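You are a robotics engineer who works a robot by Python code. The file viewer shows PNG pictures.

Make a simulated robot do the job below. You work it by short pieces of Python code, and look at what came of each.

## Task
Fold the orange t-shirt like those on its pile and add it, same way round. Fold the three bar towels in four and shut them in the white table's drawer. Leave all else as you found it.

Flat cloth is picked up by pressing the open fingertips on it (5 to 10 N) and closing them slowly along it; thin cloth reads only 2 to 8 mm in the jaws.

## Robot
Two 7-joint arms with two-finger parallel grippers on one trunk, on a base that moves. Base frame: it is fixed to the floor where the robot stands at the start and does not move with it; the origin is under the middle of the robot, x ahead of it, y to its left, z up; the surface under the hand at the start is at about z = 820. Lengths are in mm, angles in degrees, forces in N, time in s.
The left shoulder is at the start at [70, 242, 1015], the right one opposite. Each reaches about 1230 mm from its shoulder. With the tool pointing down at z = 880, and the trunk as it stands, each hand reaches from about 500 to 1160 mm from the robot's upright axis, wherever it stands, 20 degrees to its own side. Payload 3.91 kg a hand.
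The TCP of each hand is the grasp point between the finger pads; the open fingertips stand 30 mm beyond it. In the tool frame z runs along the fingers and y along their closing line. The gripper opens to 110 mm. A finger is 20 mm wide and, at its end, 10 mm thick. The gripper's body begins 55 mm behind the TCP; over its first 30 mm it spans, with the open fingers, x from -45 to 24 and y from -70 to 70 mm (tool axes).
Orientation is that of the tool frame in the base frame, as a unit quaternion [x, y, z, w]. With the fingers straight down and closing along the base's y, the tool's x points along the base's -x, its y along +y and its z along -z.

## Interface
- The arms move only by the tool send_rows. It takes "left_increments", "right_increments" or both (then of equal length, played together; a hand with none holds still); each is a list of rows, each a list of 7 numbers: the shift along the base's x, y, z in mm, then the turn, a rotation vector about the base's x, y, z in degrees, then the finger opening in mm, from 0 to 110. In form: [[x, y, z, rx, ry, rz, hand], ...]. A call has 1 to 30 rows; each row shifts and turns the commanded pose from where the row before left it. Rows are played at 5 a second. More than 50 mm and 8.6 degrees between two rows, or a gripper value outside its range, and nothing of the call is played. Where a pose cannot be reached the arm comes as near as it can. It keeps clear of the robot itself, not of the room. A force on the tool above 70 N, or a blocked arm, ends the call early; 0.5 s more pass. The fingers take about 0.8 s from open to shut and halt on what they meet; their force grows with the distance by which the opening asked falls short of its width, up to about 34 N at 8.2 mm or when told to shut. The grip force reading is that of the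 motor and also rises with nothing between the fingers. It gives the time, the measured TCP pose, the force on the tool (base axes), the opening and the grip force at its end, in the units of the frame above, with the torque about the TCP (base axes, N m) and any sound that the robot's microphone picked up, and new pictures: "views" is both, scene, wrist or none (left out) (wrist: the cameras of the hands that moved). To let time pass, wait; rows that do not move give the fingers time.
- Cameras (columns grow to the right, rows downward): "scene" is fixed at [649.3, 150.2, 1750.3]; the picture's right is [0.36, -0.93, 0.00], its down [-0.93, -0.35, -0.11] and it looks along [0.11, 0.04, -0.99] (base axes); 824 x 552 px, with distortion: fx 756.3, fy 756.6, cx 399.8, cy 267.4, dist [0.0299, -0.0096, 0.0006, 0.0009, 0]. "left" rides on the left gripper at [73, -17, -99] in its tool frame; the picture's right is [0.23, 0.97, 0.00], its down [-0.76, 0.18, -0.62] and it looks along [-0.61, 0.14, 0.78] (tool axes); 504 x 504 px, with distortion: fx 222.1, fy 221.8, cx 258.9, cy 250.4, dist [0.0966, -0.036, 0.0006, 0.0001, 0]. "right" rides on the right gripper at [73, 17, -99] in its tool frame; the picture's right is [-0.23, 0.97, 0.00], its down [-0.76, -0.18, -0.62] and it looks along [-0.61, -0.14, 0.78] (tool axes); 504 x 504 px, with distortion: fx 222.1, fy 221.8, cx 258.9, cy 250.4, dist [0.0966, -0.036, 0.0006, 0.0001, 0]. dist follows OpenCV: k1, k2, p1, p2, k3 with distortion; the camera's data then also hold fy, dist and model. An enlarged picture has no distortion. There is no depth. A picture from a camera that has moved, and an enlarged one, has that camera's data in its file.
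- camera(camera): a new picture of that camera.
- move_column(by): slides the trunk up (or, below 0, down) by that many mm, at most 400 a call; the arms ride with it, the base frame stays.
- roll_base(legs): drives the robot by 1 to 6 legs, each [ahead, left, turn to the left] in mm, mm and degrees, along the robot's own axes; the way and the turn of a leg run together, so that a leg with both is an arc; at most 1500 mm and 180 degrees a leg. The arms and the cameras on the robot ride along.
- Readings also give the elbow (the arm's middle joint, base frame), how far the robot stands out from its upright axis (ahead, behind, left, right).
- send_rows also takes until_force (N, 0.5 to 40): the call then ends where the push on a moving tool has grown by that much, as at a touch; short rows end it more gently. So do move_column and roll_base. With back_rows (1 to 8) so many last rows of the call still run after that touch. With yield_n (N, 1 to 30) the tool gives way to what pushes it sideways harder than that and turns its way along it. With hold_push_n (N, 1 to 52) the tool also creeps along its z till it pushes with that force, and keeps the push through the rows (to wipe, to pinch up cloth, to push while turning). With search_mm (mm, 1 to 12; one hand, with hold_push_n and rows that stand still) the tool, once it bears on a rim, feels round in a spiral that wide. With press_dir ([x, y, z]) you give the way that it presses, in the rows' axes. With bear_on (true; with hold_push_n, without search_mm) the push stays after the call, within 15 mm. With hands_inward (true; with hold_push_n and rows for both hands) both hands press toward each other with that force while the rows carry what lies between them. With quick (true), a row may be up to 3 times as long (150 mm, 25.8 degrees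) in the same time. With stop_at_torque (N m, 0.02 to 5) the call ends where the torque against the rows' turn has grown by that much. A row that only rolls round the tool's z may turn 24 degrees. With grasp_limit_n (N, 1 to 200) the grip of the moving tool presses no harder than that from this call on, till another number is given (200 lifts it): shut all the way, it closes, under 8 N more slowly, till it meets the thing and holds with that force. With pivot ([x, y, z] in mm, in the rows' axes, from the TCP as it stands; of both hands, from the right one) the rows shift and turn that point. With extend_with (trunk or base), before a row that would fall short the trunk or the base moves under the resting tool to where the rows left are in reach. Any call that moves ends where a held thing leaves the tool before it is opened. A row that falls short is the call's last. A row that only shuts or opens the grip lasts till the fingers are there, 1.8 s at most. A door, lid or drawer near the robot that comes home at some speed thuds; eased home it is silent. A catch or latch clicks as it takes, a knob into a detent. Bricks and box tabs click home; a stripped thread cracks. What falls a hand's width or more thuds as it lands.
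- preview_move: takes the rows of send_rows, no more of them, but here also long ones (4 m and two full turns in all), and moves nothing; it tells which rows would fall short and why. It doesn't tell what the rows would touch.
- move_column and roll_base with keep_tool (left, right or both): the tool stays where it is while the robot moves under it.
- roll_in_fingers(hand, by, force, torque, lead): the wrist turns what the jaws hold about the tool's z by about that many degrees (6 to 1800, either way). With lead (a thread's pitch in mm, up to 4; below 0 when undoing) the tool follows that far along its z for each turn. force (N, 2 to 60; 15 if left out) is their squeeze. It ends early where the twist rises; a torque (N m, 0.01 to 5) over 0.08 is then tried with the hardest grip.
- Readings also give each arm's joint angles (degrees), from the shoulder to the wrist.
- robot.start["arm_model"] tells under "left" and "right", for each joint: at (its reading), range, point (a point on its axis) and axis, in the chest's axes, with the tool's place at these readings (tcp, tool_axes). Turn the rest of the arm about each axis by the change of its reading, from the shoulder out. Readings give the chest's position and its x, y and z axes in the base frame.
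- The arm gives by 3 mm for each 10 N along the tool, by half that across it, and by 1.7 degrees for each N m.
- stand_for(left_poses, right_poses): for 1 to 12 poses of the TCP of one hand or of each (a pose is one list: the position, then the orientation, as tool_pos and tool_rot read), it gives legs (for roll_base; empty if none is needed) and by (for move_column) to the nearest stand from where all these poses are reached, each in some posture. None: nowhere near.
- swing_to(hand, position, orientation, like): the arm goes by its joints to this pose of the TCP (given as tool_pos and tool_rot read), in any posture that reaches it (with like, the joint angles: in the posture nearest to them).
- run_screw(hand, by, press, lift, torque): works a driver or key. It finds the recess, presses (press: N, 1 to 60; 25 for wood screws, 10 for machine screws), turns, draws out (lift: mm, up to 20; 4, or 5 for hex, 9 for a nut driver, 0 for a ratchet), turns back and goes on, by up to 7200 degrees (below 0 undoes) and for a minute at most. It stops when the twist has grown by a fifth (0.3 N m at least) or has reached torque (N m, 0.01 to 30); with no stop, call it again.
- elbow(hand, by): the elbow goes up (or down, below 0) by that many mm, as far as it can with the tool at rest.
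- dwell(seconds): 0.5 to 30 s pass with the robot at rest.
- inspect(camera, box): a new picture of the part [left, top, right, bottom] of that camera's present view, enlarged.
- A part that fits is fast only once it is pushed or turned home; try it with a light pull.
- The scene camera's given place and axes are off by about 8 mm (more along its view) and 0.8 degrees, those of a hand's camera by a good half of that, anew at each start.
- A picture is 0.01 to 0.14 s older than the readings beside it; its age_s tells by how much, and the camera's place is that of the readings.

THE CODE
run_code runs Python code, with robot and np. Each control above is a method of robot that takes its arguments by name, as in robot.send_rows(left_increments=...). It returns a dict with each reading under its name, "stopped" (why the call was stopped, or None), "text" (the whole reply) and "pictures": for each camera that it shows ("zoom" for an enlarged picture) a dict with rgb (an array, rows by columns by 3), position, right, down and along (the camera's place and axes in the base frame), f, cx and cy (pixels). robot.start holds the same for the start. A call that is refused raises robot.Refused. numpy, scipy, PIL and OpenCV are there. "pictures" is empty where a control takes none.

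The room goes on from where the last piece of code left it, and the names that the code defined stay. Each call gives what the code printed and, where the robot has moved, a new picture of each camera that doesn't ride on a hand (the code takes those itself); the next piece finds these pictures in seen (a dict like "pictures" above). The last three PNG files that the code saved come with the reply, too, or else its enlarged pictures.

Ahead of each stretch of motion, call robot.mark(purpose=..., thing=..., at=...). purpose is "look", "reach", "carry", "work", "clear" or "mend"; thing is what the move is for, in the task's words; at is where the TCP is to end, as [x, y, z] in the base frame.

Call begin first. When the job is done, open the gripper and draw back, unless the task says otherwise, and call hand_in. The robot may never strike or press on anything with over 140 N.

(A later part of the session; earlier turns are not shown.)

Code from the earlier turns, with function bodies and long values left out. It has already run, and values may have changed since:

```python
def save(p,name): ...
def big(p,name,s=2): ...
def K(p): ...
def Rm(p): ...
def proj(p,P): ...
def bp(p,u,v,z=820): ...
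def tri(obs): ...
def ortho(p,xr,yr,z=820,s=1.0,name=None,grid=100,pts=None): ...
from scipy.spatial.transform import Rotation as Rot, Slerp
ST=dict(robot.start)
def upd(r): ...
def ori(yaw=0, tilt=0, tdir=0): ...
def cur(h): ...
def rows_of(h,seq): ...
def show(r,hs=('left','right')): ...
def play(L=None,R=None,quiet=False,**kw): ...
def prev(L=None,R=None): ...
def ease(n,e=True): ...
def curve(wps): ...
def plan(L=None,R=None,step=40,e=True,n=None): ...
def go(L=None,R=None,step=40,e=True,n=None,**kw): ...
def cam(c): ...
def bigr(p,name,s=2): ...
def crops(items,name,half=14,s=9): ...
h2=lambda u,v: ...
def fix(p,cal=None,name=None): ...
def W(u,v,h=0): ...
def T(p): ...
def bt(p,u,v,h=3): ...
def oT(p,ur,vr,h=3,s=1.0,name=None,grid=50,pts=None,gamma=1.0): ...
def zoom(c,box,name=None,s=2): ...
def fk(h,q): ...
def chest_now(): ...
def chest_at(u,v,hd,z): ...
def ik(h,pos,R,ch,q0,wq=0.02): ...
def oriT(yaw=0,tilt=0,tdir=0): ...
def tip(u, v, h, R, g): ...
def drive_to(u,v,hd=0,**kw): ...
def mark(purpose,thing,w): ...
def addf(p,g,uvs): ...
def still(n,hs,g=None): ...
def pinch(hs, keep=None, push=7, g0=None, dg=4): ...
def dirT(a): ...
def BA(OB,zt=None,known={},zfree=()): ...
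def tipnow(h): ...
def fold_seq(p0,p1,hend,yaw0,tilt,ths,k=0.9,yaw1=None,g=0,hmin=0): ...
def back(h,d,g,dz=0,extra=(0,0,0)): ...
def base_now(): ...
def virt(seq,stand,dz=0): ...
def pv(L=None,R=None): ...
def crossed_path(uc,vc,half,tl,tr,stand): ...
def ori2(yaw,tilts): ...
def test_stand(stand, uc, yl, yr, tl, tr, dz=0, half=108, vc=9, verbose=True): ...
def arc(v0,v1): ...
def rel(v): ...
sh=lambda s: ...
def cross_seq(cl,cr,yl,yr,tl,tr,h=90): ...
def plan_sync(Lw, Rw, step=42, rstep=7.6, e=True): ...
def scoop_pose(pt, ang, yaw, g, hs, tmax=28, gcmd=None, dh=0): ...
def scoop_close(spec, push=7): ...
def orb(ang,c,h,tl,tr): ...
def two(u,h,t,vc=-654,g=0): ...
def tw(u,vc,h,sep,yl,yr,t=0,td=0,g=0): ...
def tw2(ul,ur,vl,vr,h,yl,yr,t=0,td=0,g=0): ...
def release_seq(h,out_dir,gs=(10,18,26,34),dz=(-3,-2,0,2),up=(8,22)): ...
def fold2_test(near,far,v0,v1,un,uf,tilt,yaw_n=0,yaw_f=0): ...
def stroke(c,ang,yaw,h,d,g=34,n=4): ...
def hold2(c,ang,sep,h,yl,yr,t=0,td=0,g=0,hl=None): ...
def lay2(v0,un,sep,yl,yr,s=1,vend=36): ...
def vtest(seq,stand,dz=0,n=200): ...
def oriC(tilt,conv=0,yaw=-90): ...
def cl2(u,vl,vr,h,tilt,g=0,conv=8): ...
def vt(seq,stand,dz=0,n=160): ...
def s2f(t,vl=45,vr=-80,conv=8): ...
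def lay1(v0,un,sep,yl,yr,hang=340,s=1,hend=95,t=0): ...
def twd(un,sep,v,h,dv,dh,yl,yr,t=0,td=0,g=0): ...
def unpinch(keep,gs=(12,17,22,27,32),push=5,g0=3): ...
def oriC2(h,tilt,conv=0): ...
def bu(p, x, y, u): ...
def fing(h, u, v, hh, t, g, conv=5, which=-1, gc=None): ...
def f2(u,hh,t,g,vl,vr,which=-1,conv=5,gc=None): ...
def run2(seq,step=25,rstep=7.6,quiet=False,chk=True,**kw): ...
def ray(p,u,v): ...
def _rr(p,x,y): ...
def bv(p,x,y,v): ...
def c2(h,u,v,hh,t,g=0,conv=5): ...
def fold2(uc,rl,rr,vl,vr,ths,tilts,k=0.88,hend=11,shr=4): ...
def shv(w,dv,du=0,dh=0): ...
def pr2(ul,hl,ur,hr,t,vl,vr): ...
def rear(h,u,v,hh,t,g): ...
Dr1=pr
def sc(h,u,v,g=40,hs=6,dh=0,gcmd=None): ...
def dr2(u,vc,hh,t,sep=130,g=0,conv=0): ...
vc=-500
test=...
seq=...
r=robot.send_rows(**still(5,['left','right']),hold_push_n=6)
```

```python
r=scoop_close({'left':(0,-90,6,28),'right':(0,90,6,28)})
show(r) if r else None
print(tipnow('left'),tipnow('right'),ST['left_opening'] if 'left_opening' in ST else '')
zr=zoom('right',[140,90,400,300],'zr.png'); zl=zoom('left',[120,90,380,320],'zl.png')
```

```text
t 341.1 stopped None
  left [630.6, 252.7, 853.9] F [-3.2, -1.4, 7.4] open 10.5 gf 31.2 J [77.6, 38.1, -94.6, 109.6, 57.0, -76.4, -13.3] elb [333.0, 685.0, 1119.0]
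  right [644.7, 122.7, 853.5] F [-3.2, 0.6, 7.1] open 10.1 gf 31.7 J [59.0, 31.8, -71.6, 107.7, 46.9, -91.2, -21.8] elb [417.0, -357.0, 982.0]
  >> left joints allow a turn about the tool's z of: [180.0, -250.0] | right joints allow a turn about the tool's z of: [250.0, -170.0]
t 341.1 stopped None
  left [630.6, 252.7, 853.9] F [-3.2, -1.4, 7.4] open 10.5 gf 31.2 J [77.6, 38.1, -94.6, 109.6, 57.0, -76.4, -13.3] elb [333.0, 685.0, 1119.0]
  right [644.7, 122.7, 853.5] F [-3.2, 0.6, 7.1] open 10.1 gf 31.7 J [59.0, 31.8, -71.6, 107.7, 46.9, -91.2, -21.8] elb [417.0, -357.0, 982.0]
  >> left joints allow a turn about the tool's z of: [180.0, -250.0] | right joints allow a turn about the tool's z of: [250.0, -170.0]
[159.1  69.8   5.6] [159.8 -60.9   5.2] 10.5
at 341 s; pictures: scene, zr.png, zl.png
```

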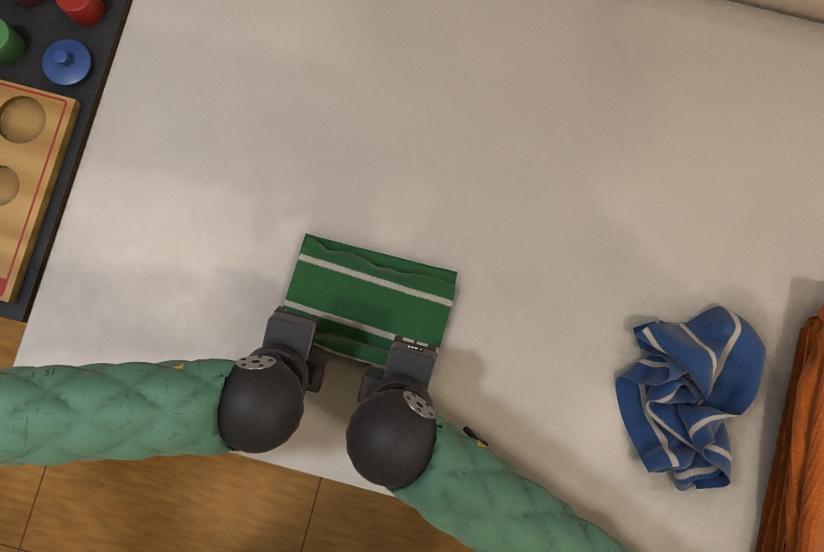

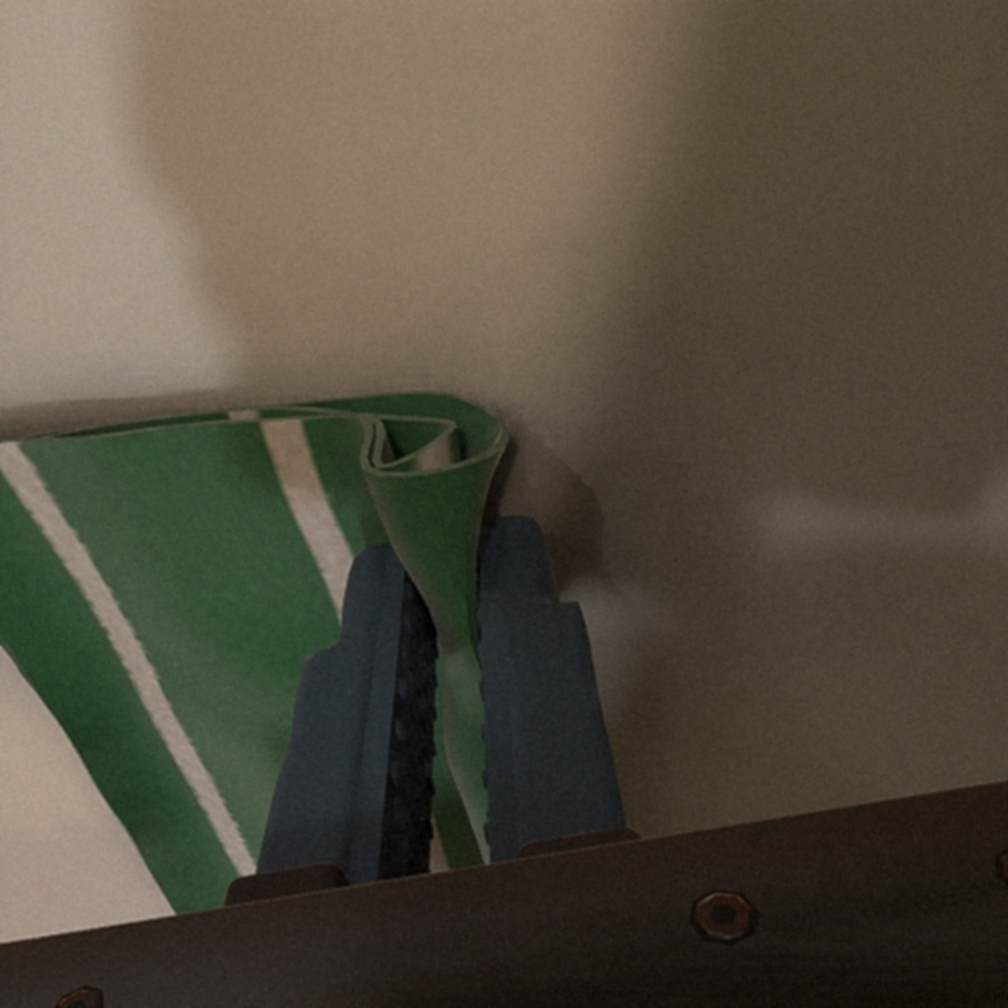

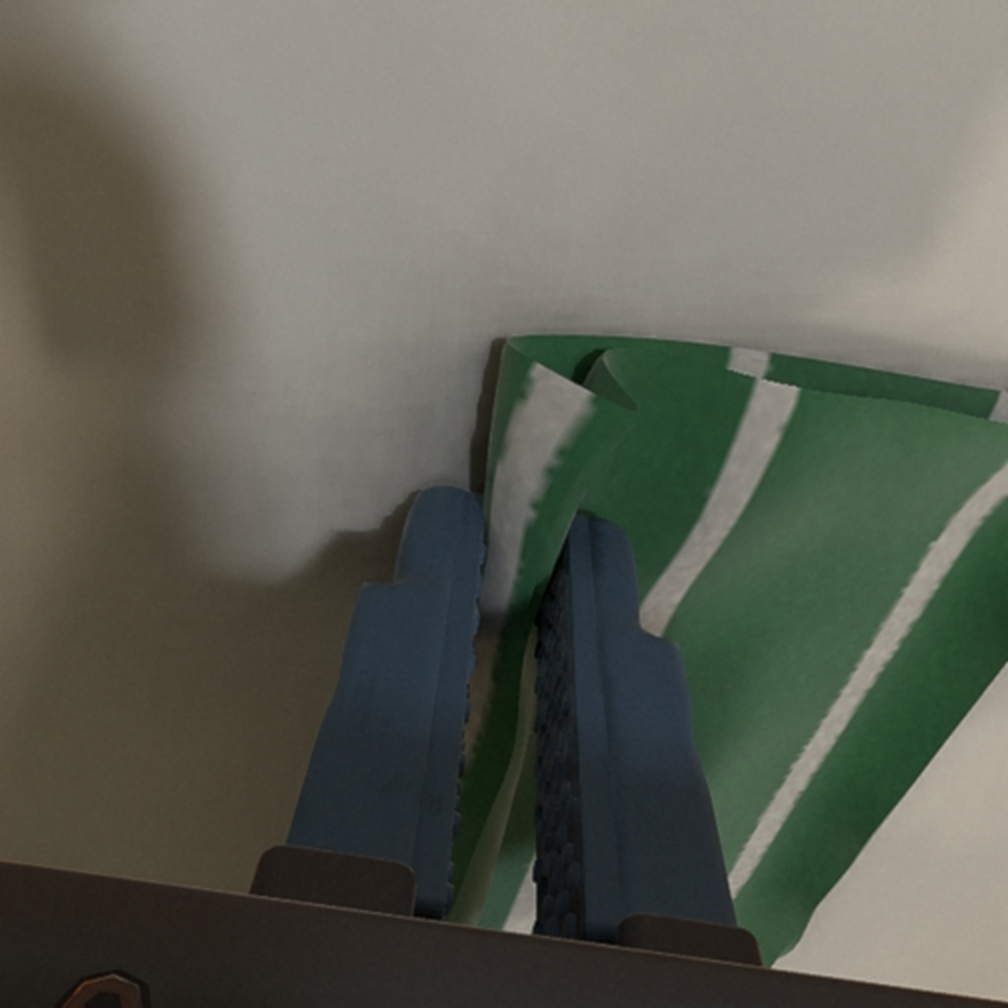

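```python
vc=-500
seq=[dr2(172,4.5,25,26,130.7),dr2(212,4.5,75,18,130.7),dr2(240,0,135,10,130.7),dr2(200,-80,195,8,130.7),dr2(60,-250,205,8,130.7),dr2(-45,-420,190,8,130.7),dr2(-50,vc,120,10,130.7),dr2(-32,vc,32,14,130.7)]
mark('carry','green bar towel',W(-160,vc,-80))
r=run2(seq,step=36)
pr=cam('right'); pl=cam('left'); big(pr,'r.png'); big(pl,'l.png')
```

```text
t 347.1 stopped None
  left [495.9, -269.7, 878.1] F [0.4, -2.4, 0.1] open 4.3 gf 34.1 J [82.1, -13.6, -99.1, 86.7, 68.6, -85.1, 13.1] elb [454.0, 227.0, 1141.0]
  right [509.4, -399.6, 878.2] F [0.3, 2.6, -0.8] open 4.3 gf 11.8 J [45.7, 90.3, -63.9, 123.4, 70.3, -63.3, -52.3] elb [65.0, -679.0, 1208.0]
  >> left joints allow a turn about the tool's z of: [180.0, -180.0] | right joints allow a turn about the tool's z of: [220.0, -110.0]
at 347 s; pictures: scene, r.png, l.png
```

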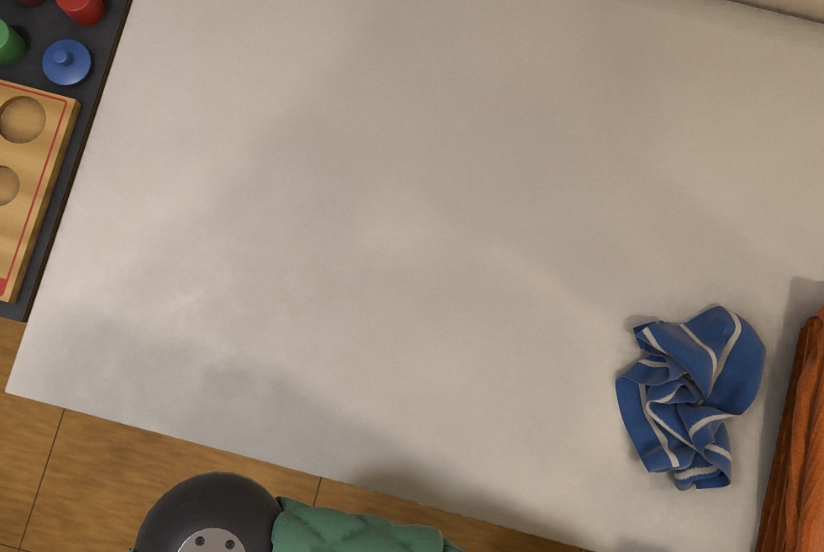

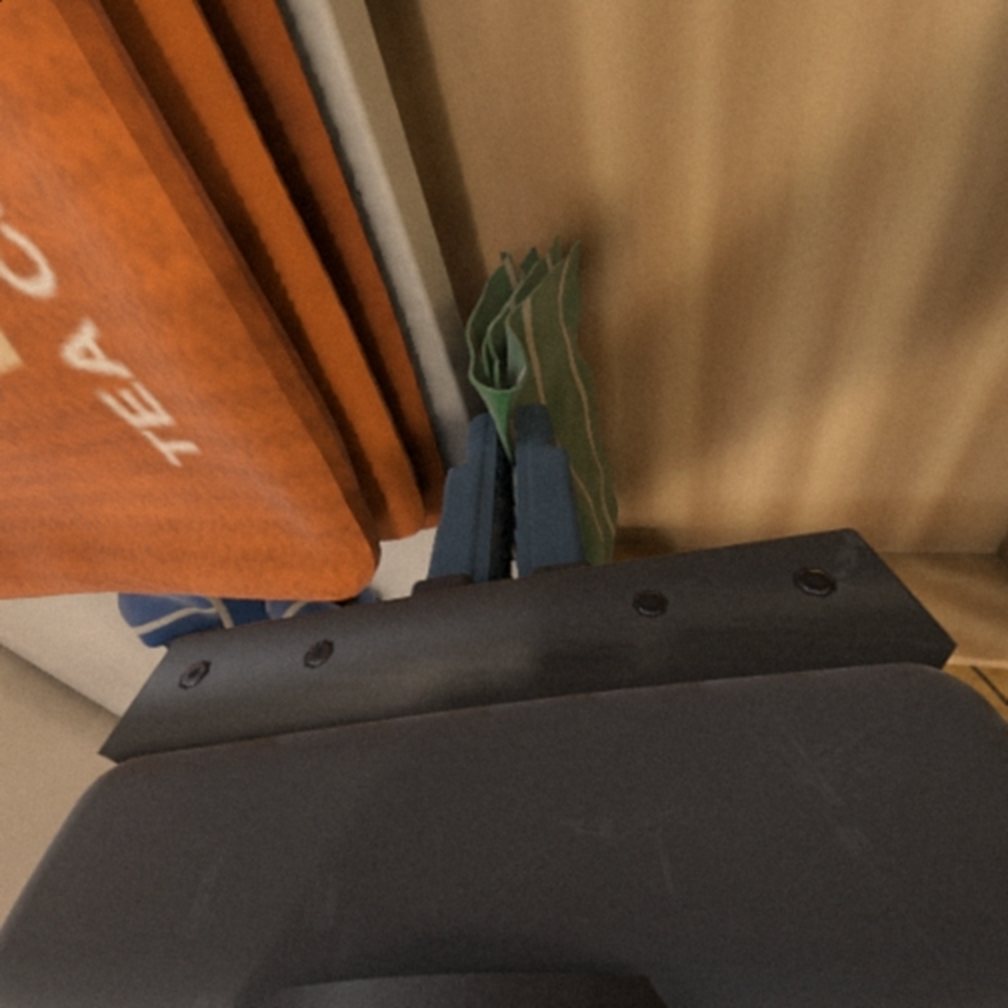

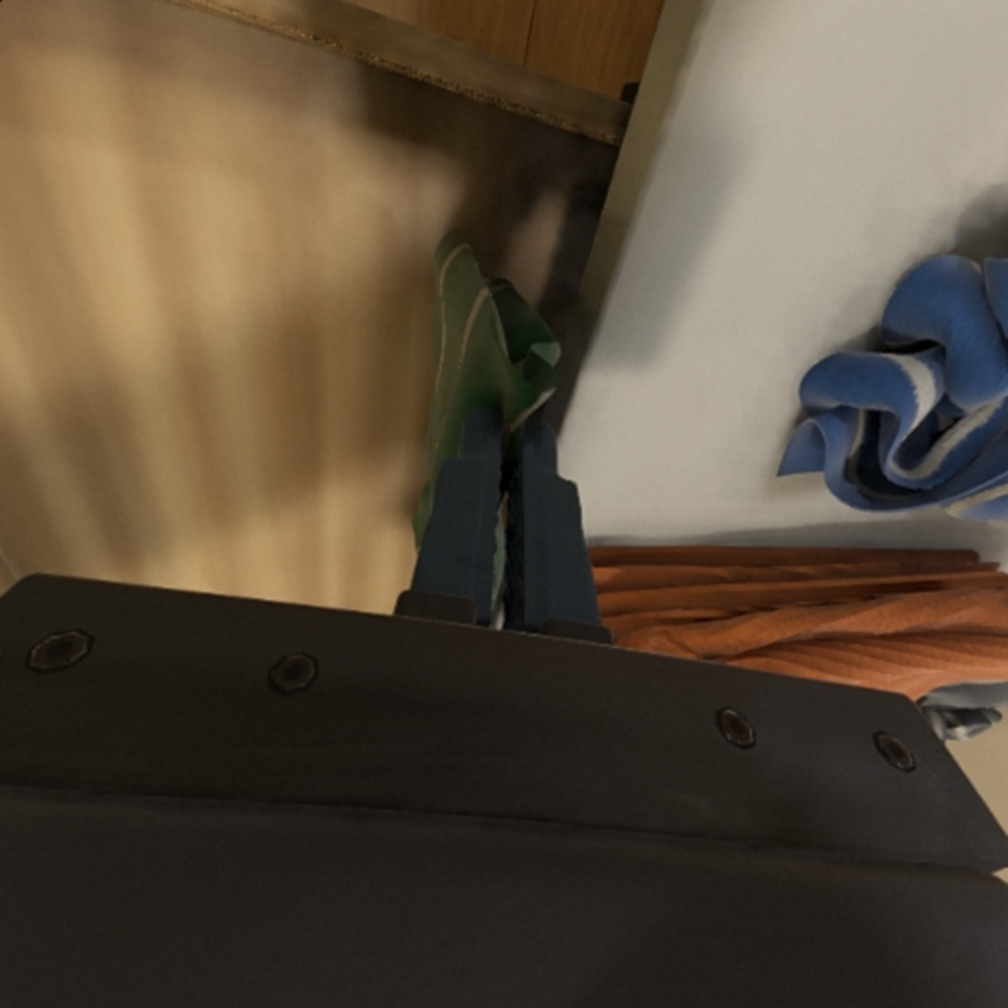

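```python
for px in [(579,240),(556,238),(533,247),(503,252)]: print(np.round(bv(pr,*h2(*px),vc-99)))
for px in [(455,228),(500,280)]: print(np.round(bv(pl,*h2(*px),vc+98)), np.round(bt(pl,*h2(*px),h=-95)))
r=tri([(fix(pl),*h2(455,228)),(fix(pr),*h2(612,560))]); print(T(r[0]),r[1])
for px in [(360,60),(620,145),(170,0),(440,40)]: print('Lwall',[np.round(bt(pl,*h2(*px),h=hh)) for hh in (-35,-115)])
zr=zoom('right',[200,100,340,240],'zr.png'); zl=zoom('left',[180,95,320,235],'zl.png')
```

```text
[ -44. -599.  -76.]
[ -31. -599.  -91.]
[ -21. -599.  -82.]
[  -5. -599.  -86.]
[ -38. -402.  -82.] [ -36. -404.  -95.]
[ -32. -402.  -11.] [ -11. -421.  -95.]
[ -41.2 -399.1  -63.8] [0.8249405059490816, 0.8249405059490641]
Lwall [array([ -74., -362.,  -35.]), array([ -76., -360., -115.])]
Lwall [array([   5., -362.,  -35.]), array([  40., -360., -115.])]
Lwall [array([-118., -361.,  -35.]), array([-138., -359., -115.])]
Lwall [array([ -54., -353.,  -35.]), array([ -46., -347., -115.])]
at 347 s; pictures: zr.png, zl.png
```

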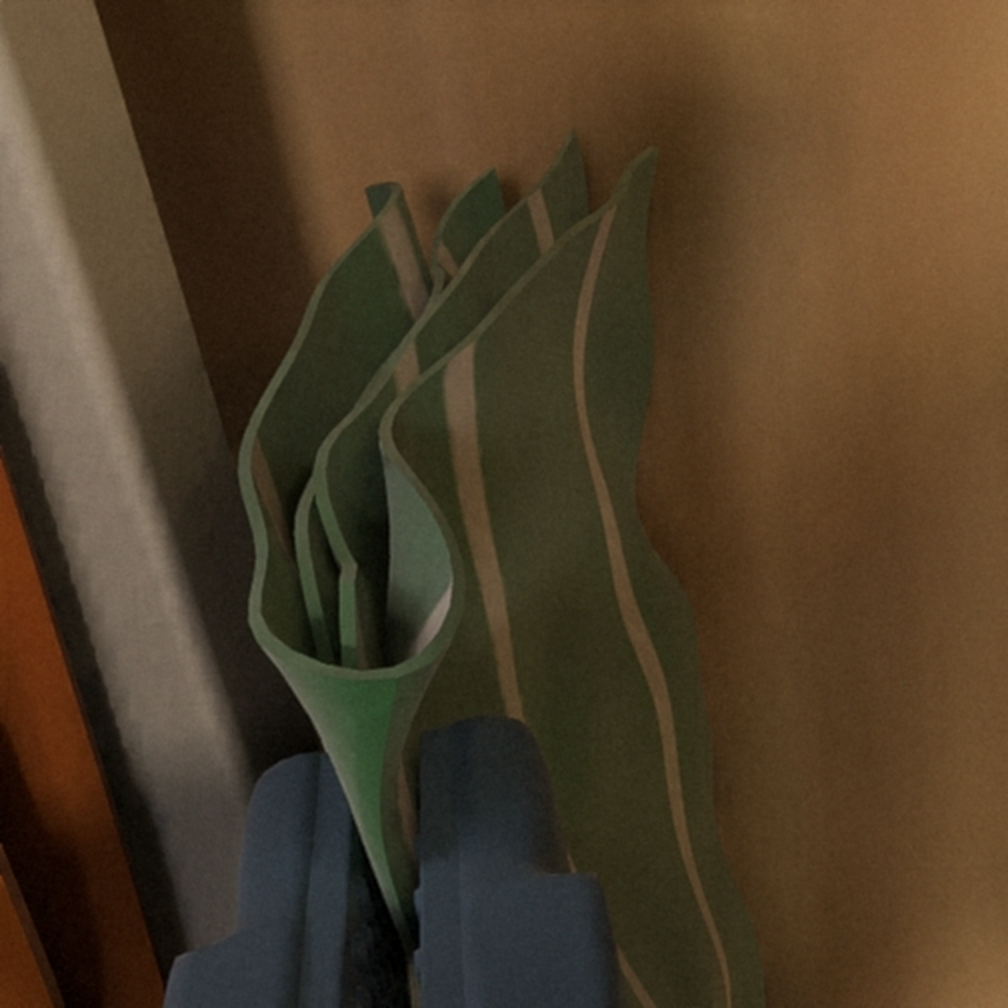

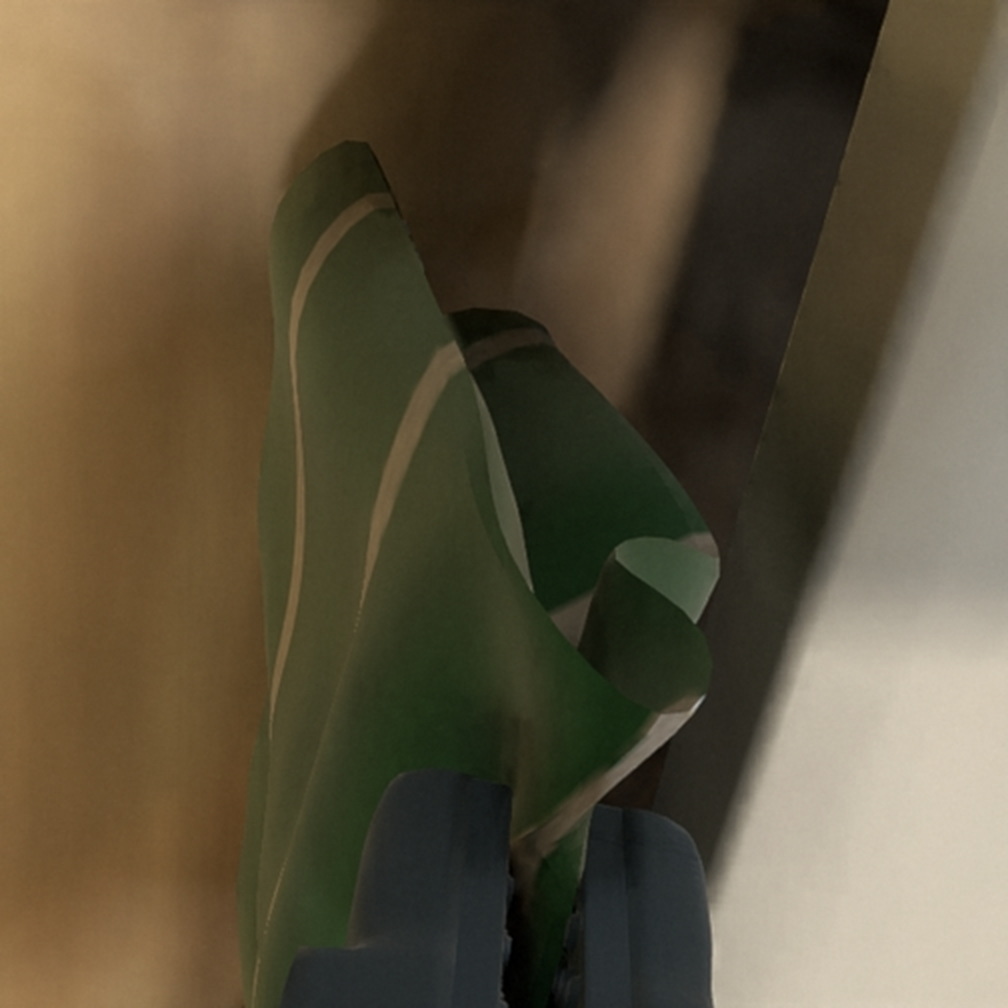

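```python
seq=[dr2(-25,vc,13,10,130),dr2(-52,vc,1,10,130),dr2(-102,vc,-20,12,130),dr2(-146,vc,-55,14,130),dr2(-168,vc,-84,14,130),dr2(-170,vc,-96,13,130)]
r=run2(seq,step=20)
pr=cam('right'); pl=cam('left'); big(pr,'r.png'); big(pl,'l.png')
```

```text
t 351.1 stopped None
  left [357.8, -280.9, 753.0] F [0.2, -2.5, 0.6] open 4.3 gf 34.1 J [73.5, -17.4, -108.7, 92.4, 60.5, -83.1, 26.5] elb [427.0, 192.0, 1062.0]
  right [371.0, -410.4, 753.9] F [0.2, 2.0, -0.3] open 4.3 gf 11.9 J [33.7, 96.3, -75.4, 129.6, 51.7, -46.4, -39.6] elb [26.0, -684.0, 1242.0]
  >> left joints allow a turn about the tool's z of: [110.0, -170.0] | right joints allow a turn about the tool's z of: [210.0, -130.0]
at 351 s; pictures: scene, r.png, l.png
```

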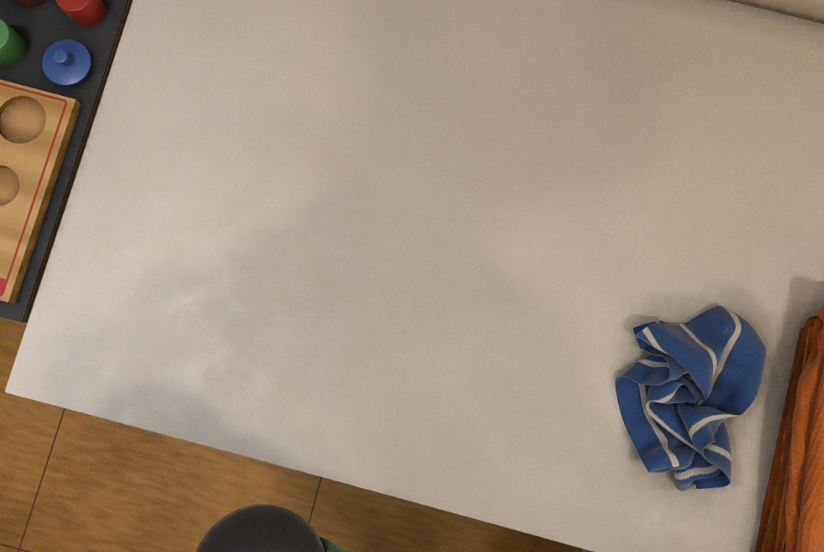

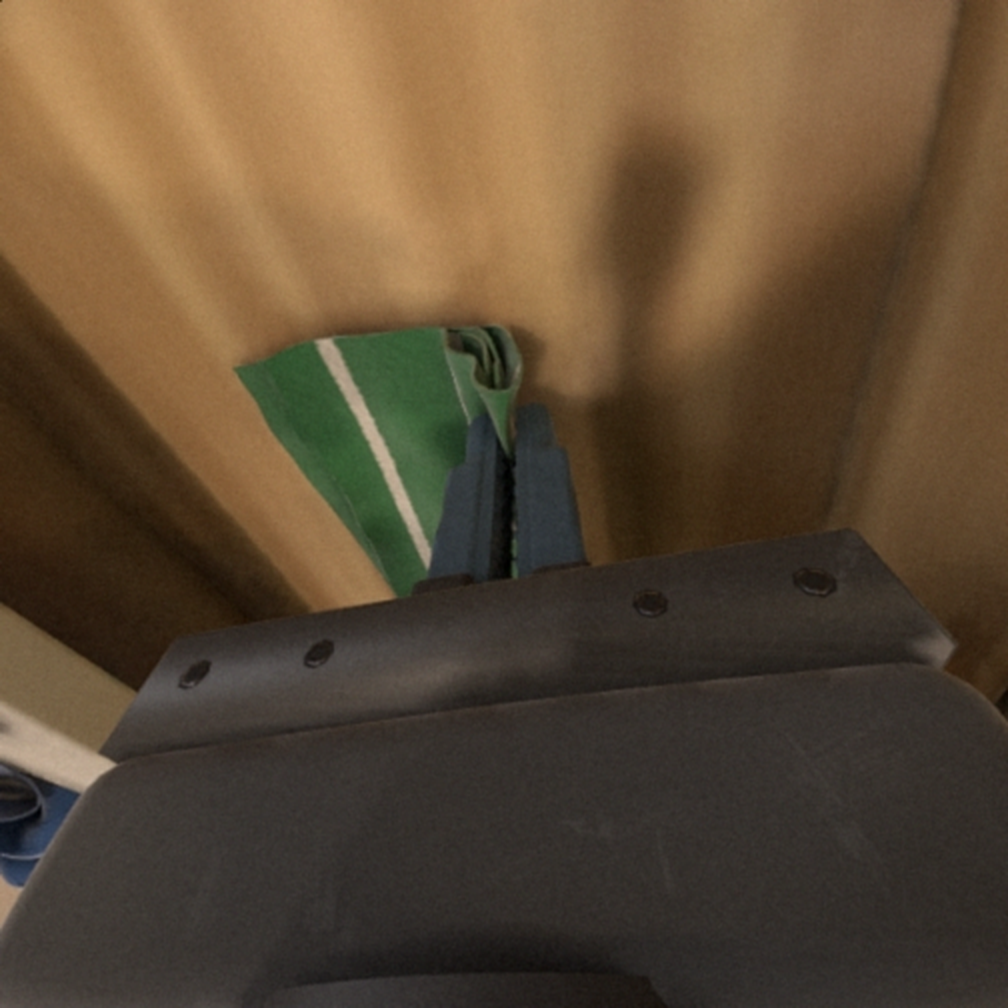

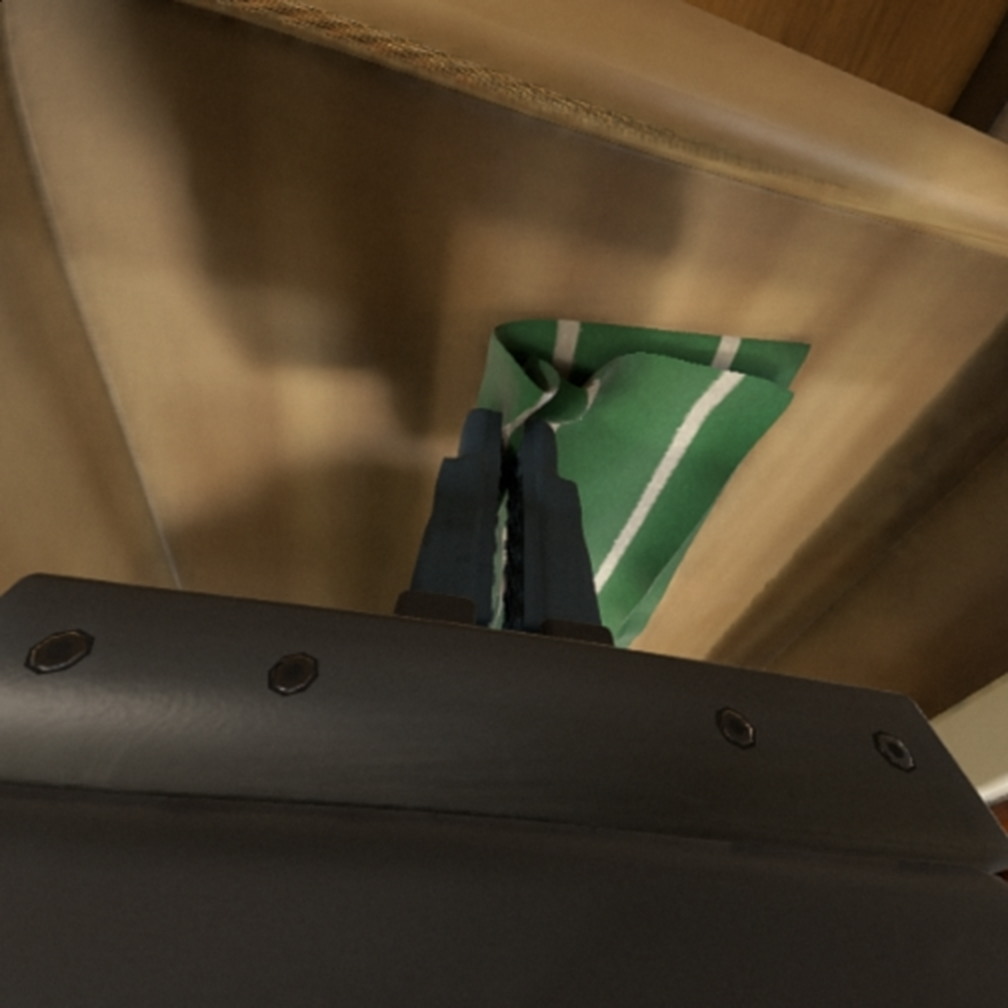

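```python
seq=[dr2(-167,vc,-103,24,130)]
r=run2(seq,step=8,rstep=5,quiet=True)
r=robot.send_rows(**still(5,['left','right']),hold_push_n=3); upd(r); show(r)
tl,tr=tipnow('left'),tipnow('right'); print(tl,tr)
zr=zoom('right',[100,100,340,300],'zr.png')
```

```text
t 354.3 stopped None
  left [355.8, -283.0, 744.8] F [0.4, -1.5, 2.7] open 4.3 gf 34.3 J [72.2, -19.1, -111.2, 93.1, 50.3, -88.0, 30.6] elb [419.0, 176.0, 1052.0]
  right [370.0, -412.3, 743.0] F [0.4, 1.5, 2.7] open 3.9 gf 33.8 J [36.6, 97.3, -83.5, 130.2, 32.3, -37.2, -26.0] elb [16.0, -684.0, 1246.0]
  >> left joints allow a turn about the tool's z of: [40.0, -150.0] | right joints allow a turn about the tool's z of: [200.0, -150.0]
[-166.6 -435.1 -102.6] [-165.8 -565.  -104.4]
at 354 s; pictures: scene, zr.png
```

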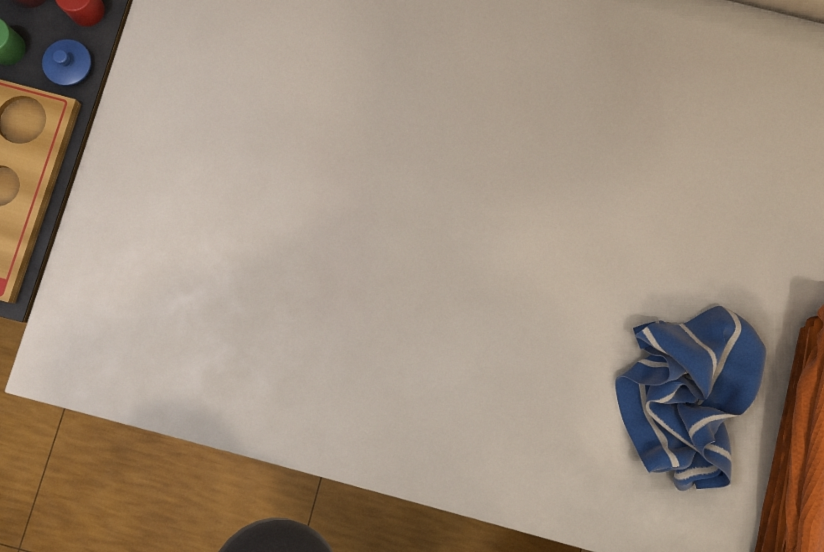

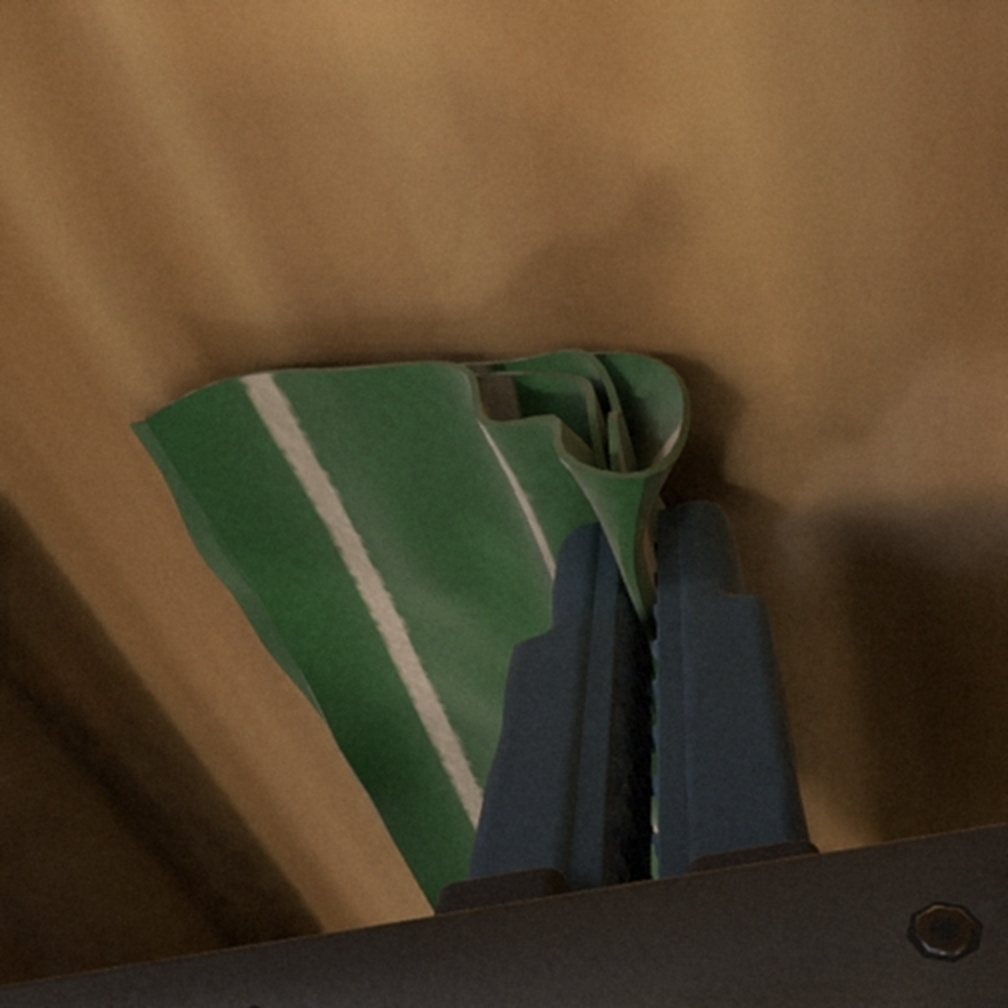

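```python
def in2(u,hh,t,g,vc,sep=130): return f2(u,hh,t,g,vc+sep/2,vc-sep/2,which=1,conv=0)
seq=[in2(-163,-101,20,14,vc),in2(-163,-101,13,24,vc),in2(-163,-101,8,36,vc),in2(-176,-98,3,36,vc),in2(-180,-80,0,36,vc),in2(-160,-20,0,36,vc)]
mark('clear','green bar towel',seq[-1][1])
r=run2(seq,step=10)
pr=cam('right'); pl=cam('left'); big(pr,'r.png'); big(pl,'l.png')
```

```text
t 357.5 stopped None
  left [356.4, -282.8, 829.6] F [0.1, -0.1, -0.1] open 35.5 gf 0.2 J [71.2, -14.4, -97.1, 93.1, 71.6, -88.6, 19.2] elb [429.0, 217.0, 1047.0]
  right [369.8, -412.5, 828.3] F [0.6, 0.4, -0.3] open 36.3 gf 0.1 J [39.8, 97.8, -69.9, 130.6, 73.7, -64.0, -52.3] elb [17.0, -684.0, 1255.0]
  >> left joints allow a turn about the tool's z of: [190.0, -160.0] | right joints allow a turn about the tool's z of: [220.0, -120.0]
at 358 s; pictures: scene, r.png, l.png
```

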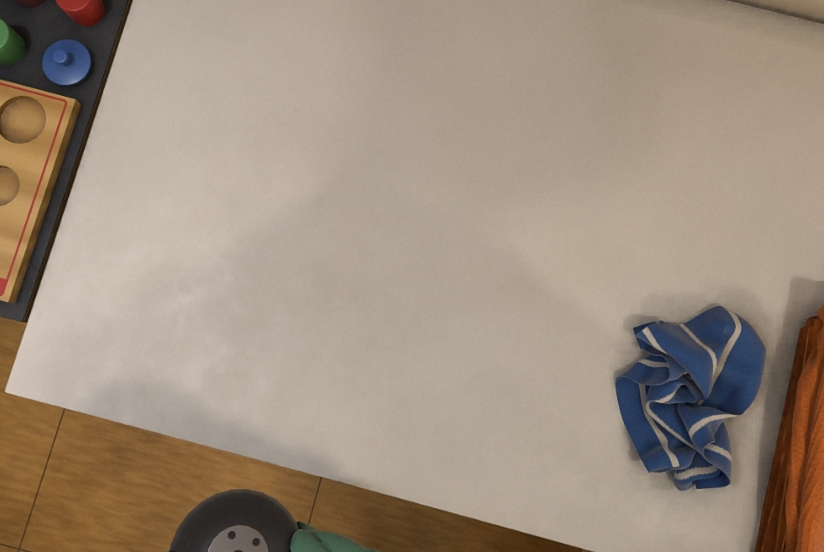

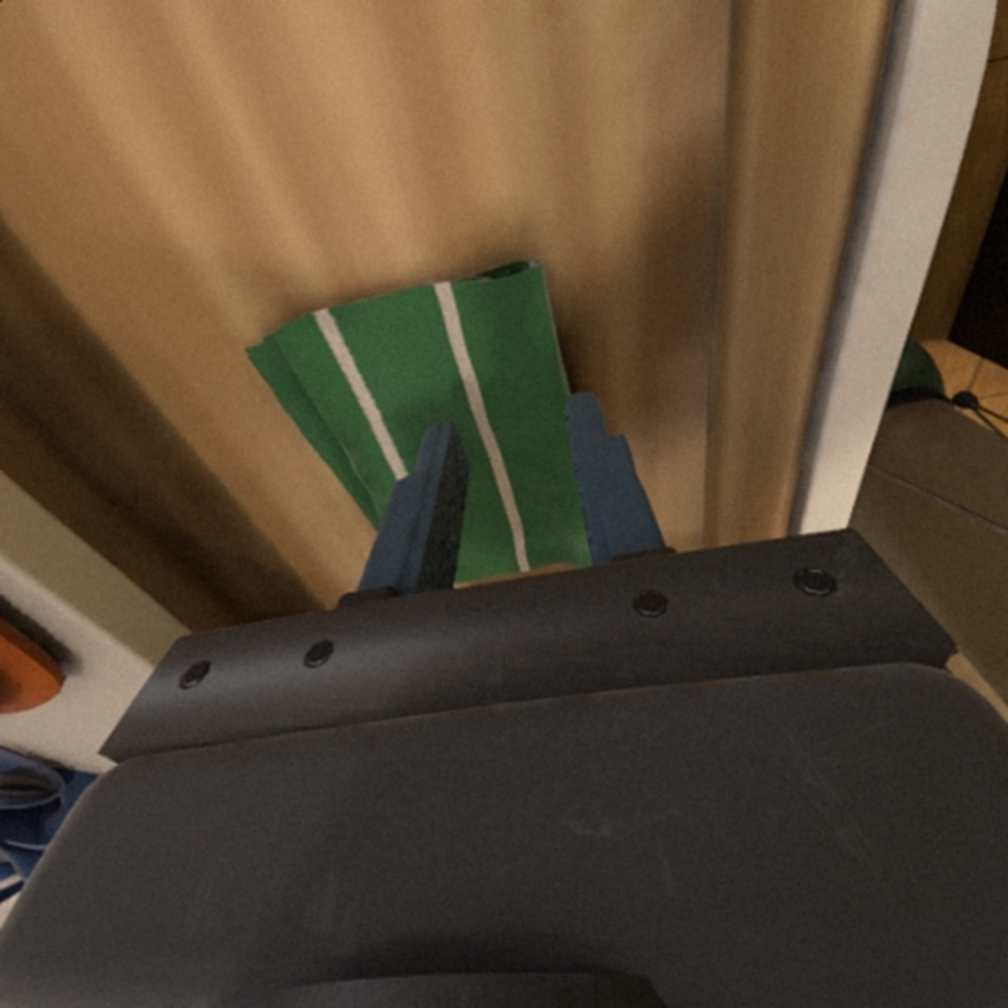

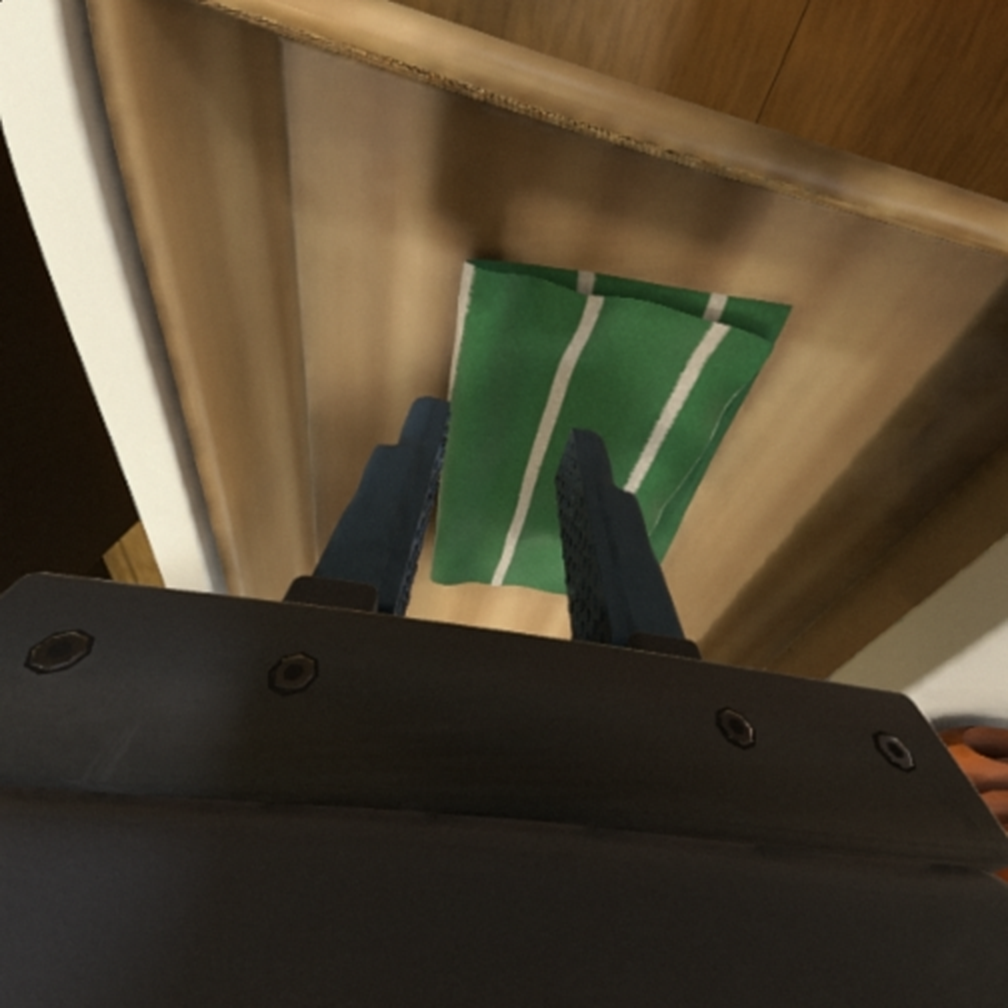

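```python
for px in [(467,261),(792,305),(432,582)]: print(np.round(bt(pl,*h2(*px),h=-103)))
for px in [(541,263),(247,349)]: print(np.round(bt(pr,*h2(*px),h=-103)))
zb=zoom('scene',[595,290,785,505],'zb.png')
ps=cam('scene'); oT(ps,(70,350),(-510,-270),h=15,s=4,name='o.png',grid=25)
```

```text
[-204. -407. -103.]
[ -69. -394. -103.]
[-197. -604. -103.]
[-199. -597. -103.]
[ -58. -591. -103.]
at 358 s; pictures: zb.png, o.png
```

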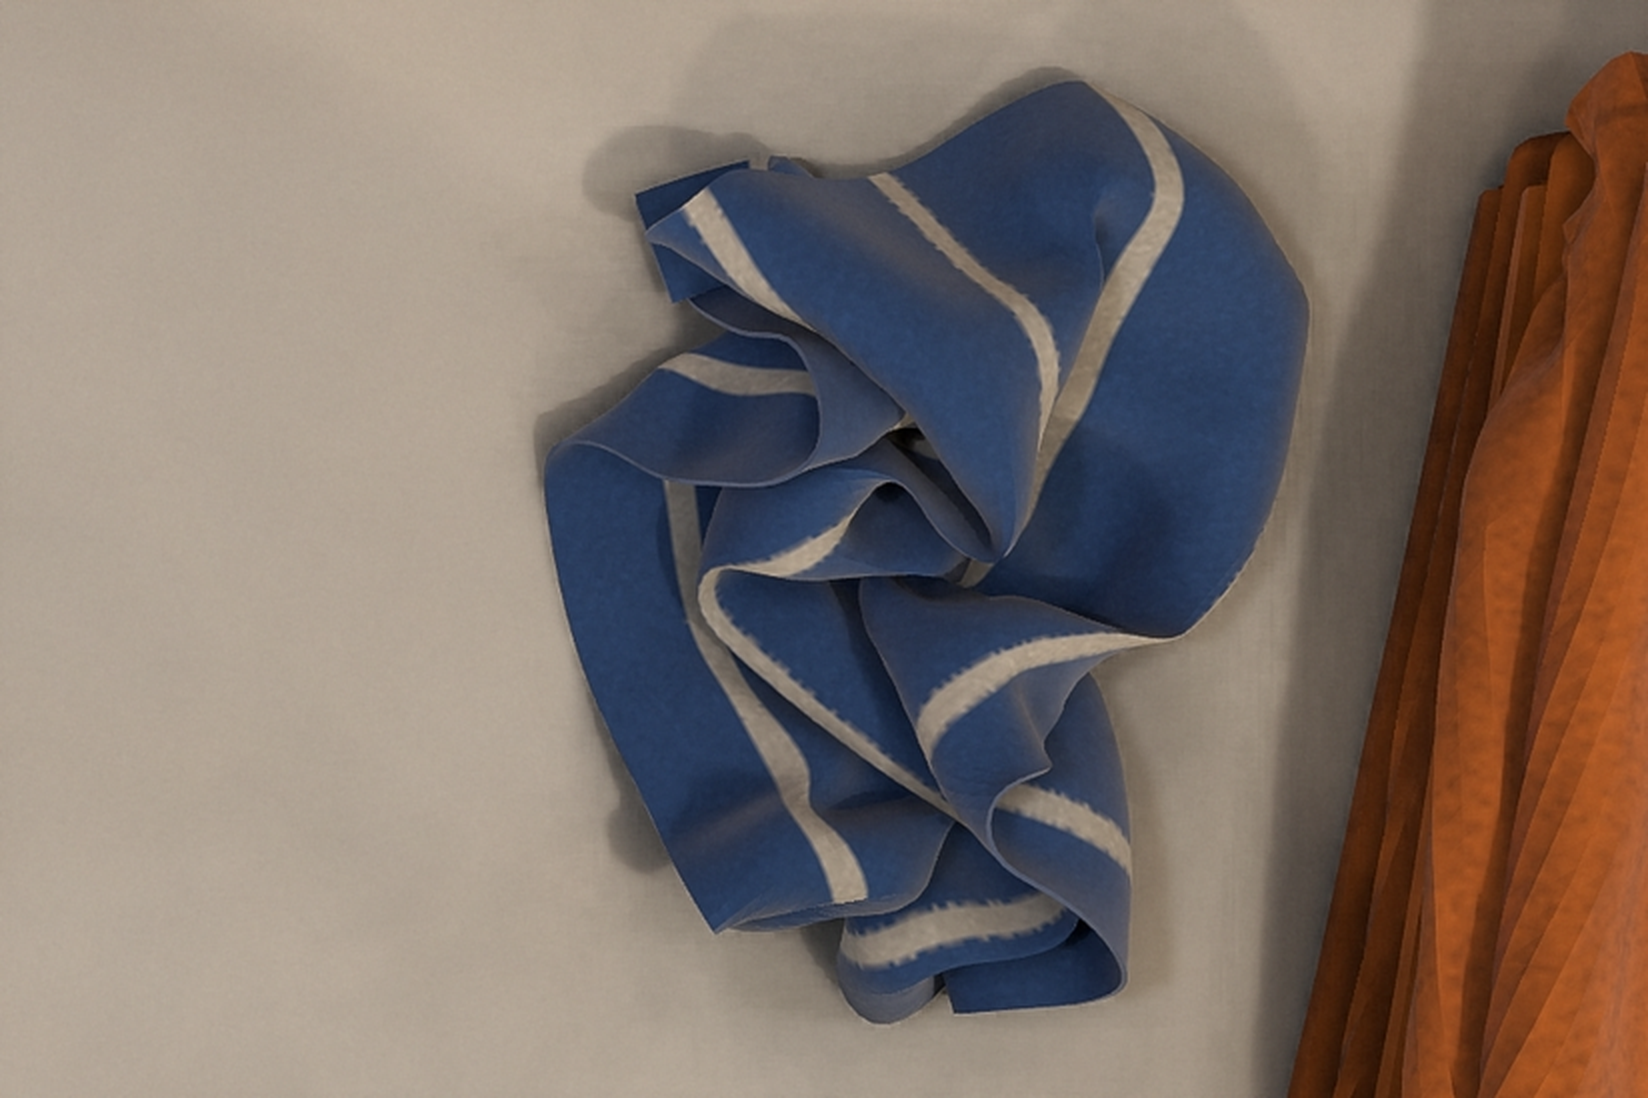

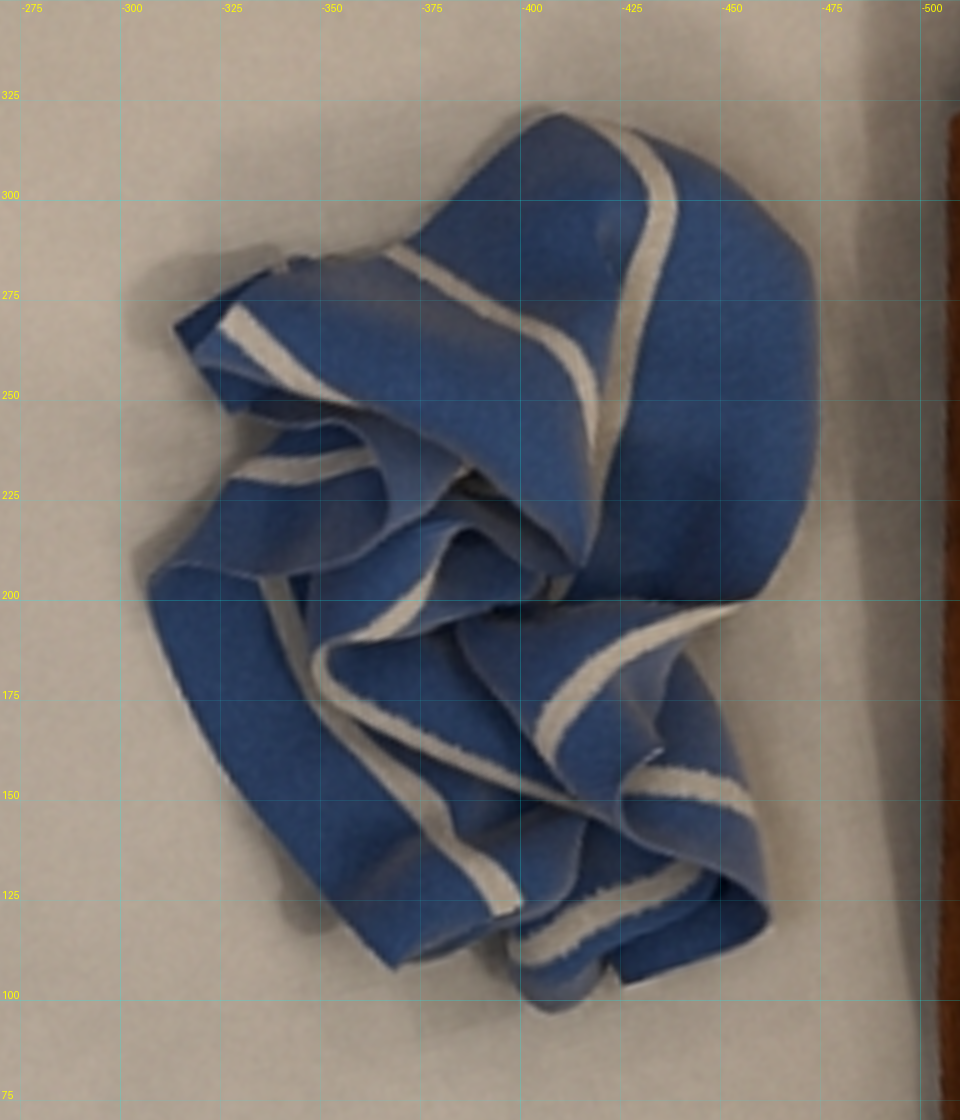

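```python
seq=[(c2('left',-150,-410,50,0,36,0),c2('right',-150,-560,50,0,36,0)),
     (c2('left',40,-300,130,0,38,0),tip(-60,-520,115,oriT(70,4,0),38)),
     (c2('left',240,-275,130,0,38,0),tip(50,-440,125,oriT(40,8,0),38))]
mark('reach','blue bar towel',W(250,-320,60))
r=run2(seq,step=46)
pr=cam('right'); pl=cam('left'); Bl1,Br1=pl,pr; big(pr,'r.png'); big(pl,'l.png')
```

```text
t 360.9 stopped None
  left [756.2, -80.5, 979.8] F [0.1, -0.2, -0.1] open 38.6 gf 0.0 J [83.9, -1.5, -84.6, 65.4, 81.7, -92.2, -23.8] elb [468.0, 341.0, 1163.0]
  right [580.3, -265.0, 975.1] F [0.8, 0.4, -0.6] open 36.3 gf 0.1 J [56.2, 71.7, -56.3, 120.9, 75.6, -90.7, 5.5] elb [204.0, -628.0, 1123.0]
  >> left joints allow a turn about the tool's z of: [140.0, -200.0] | right joints allow a turn about the tool's z of: [170.0, -170.0]
at 361 s; pictures: scene, r.png, l.png
```

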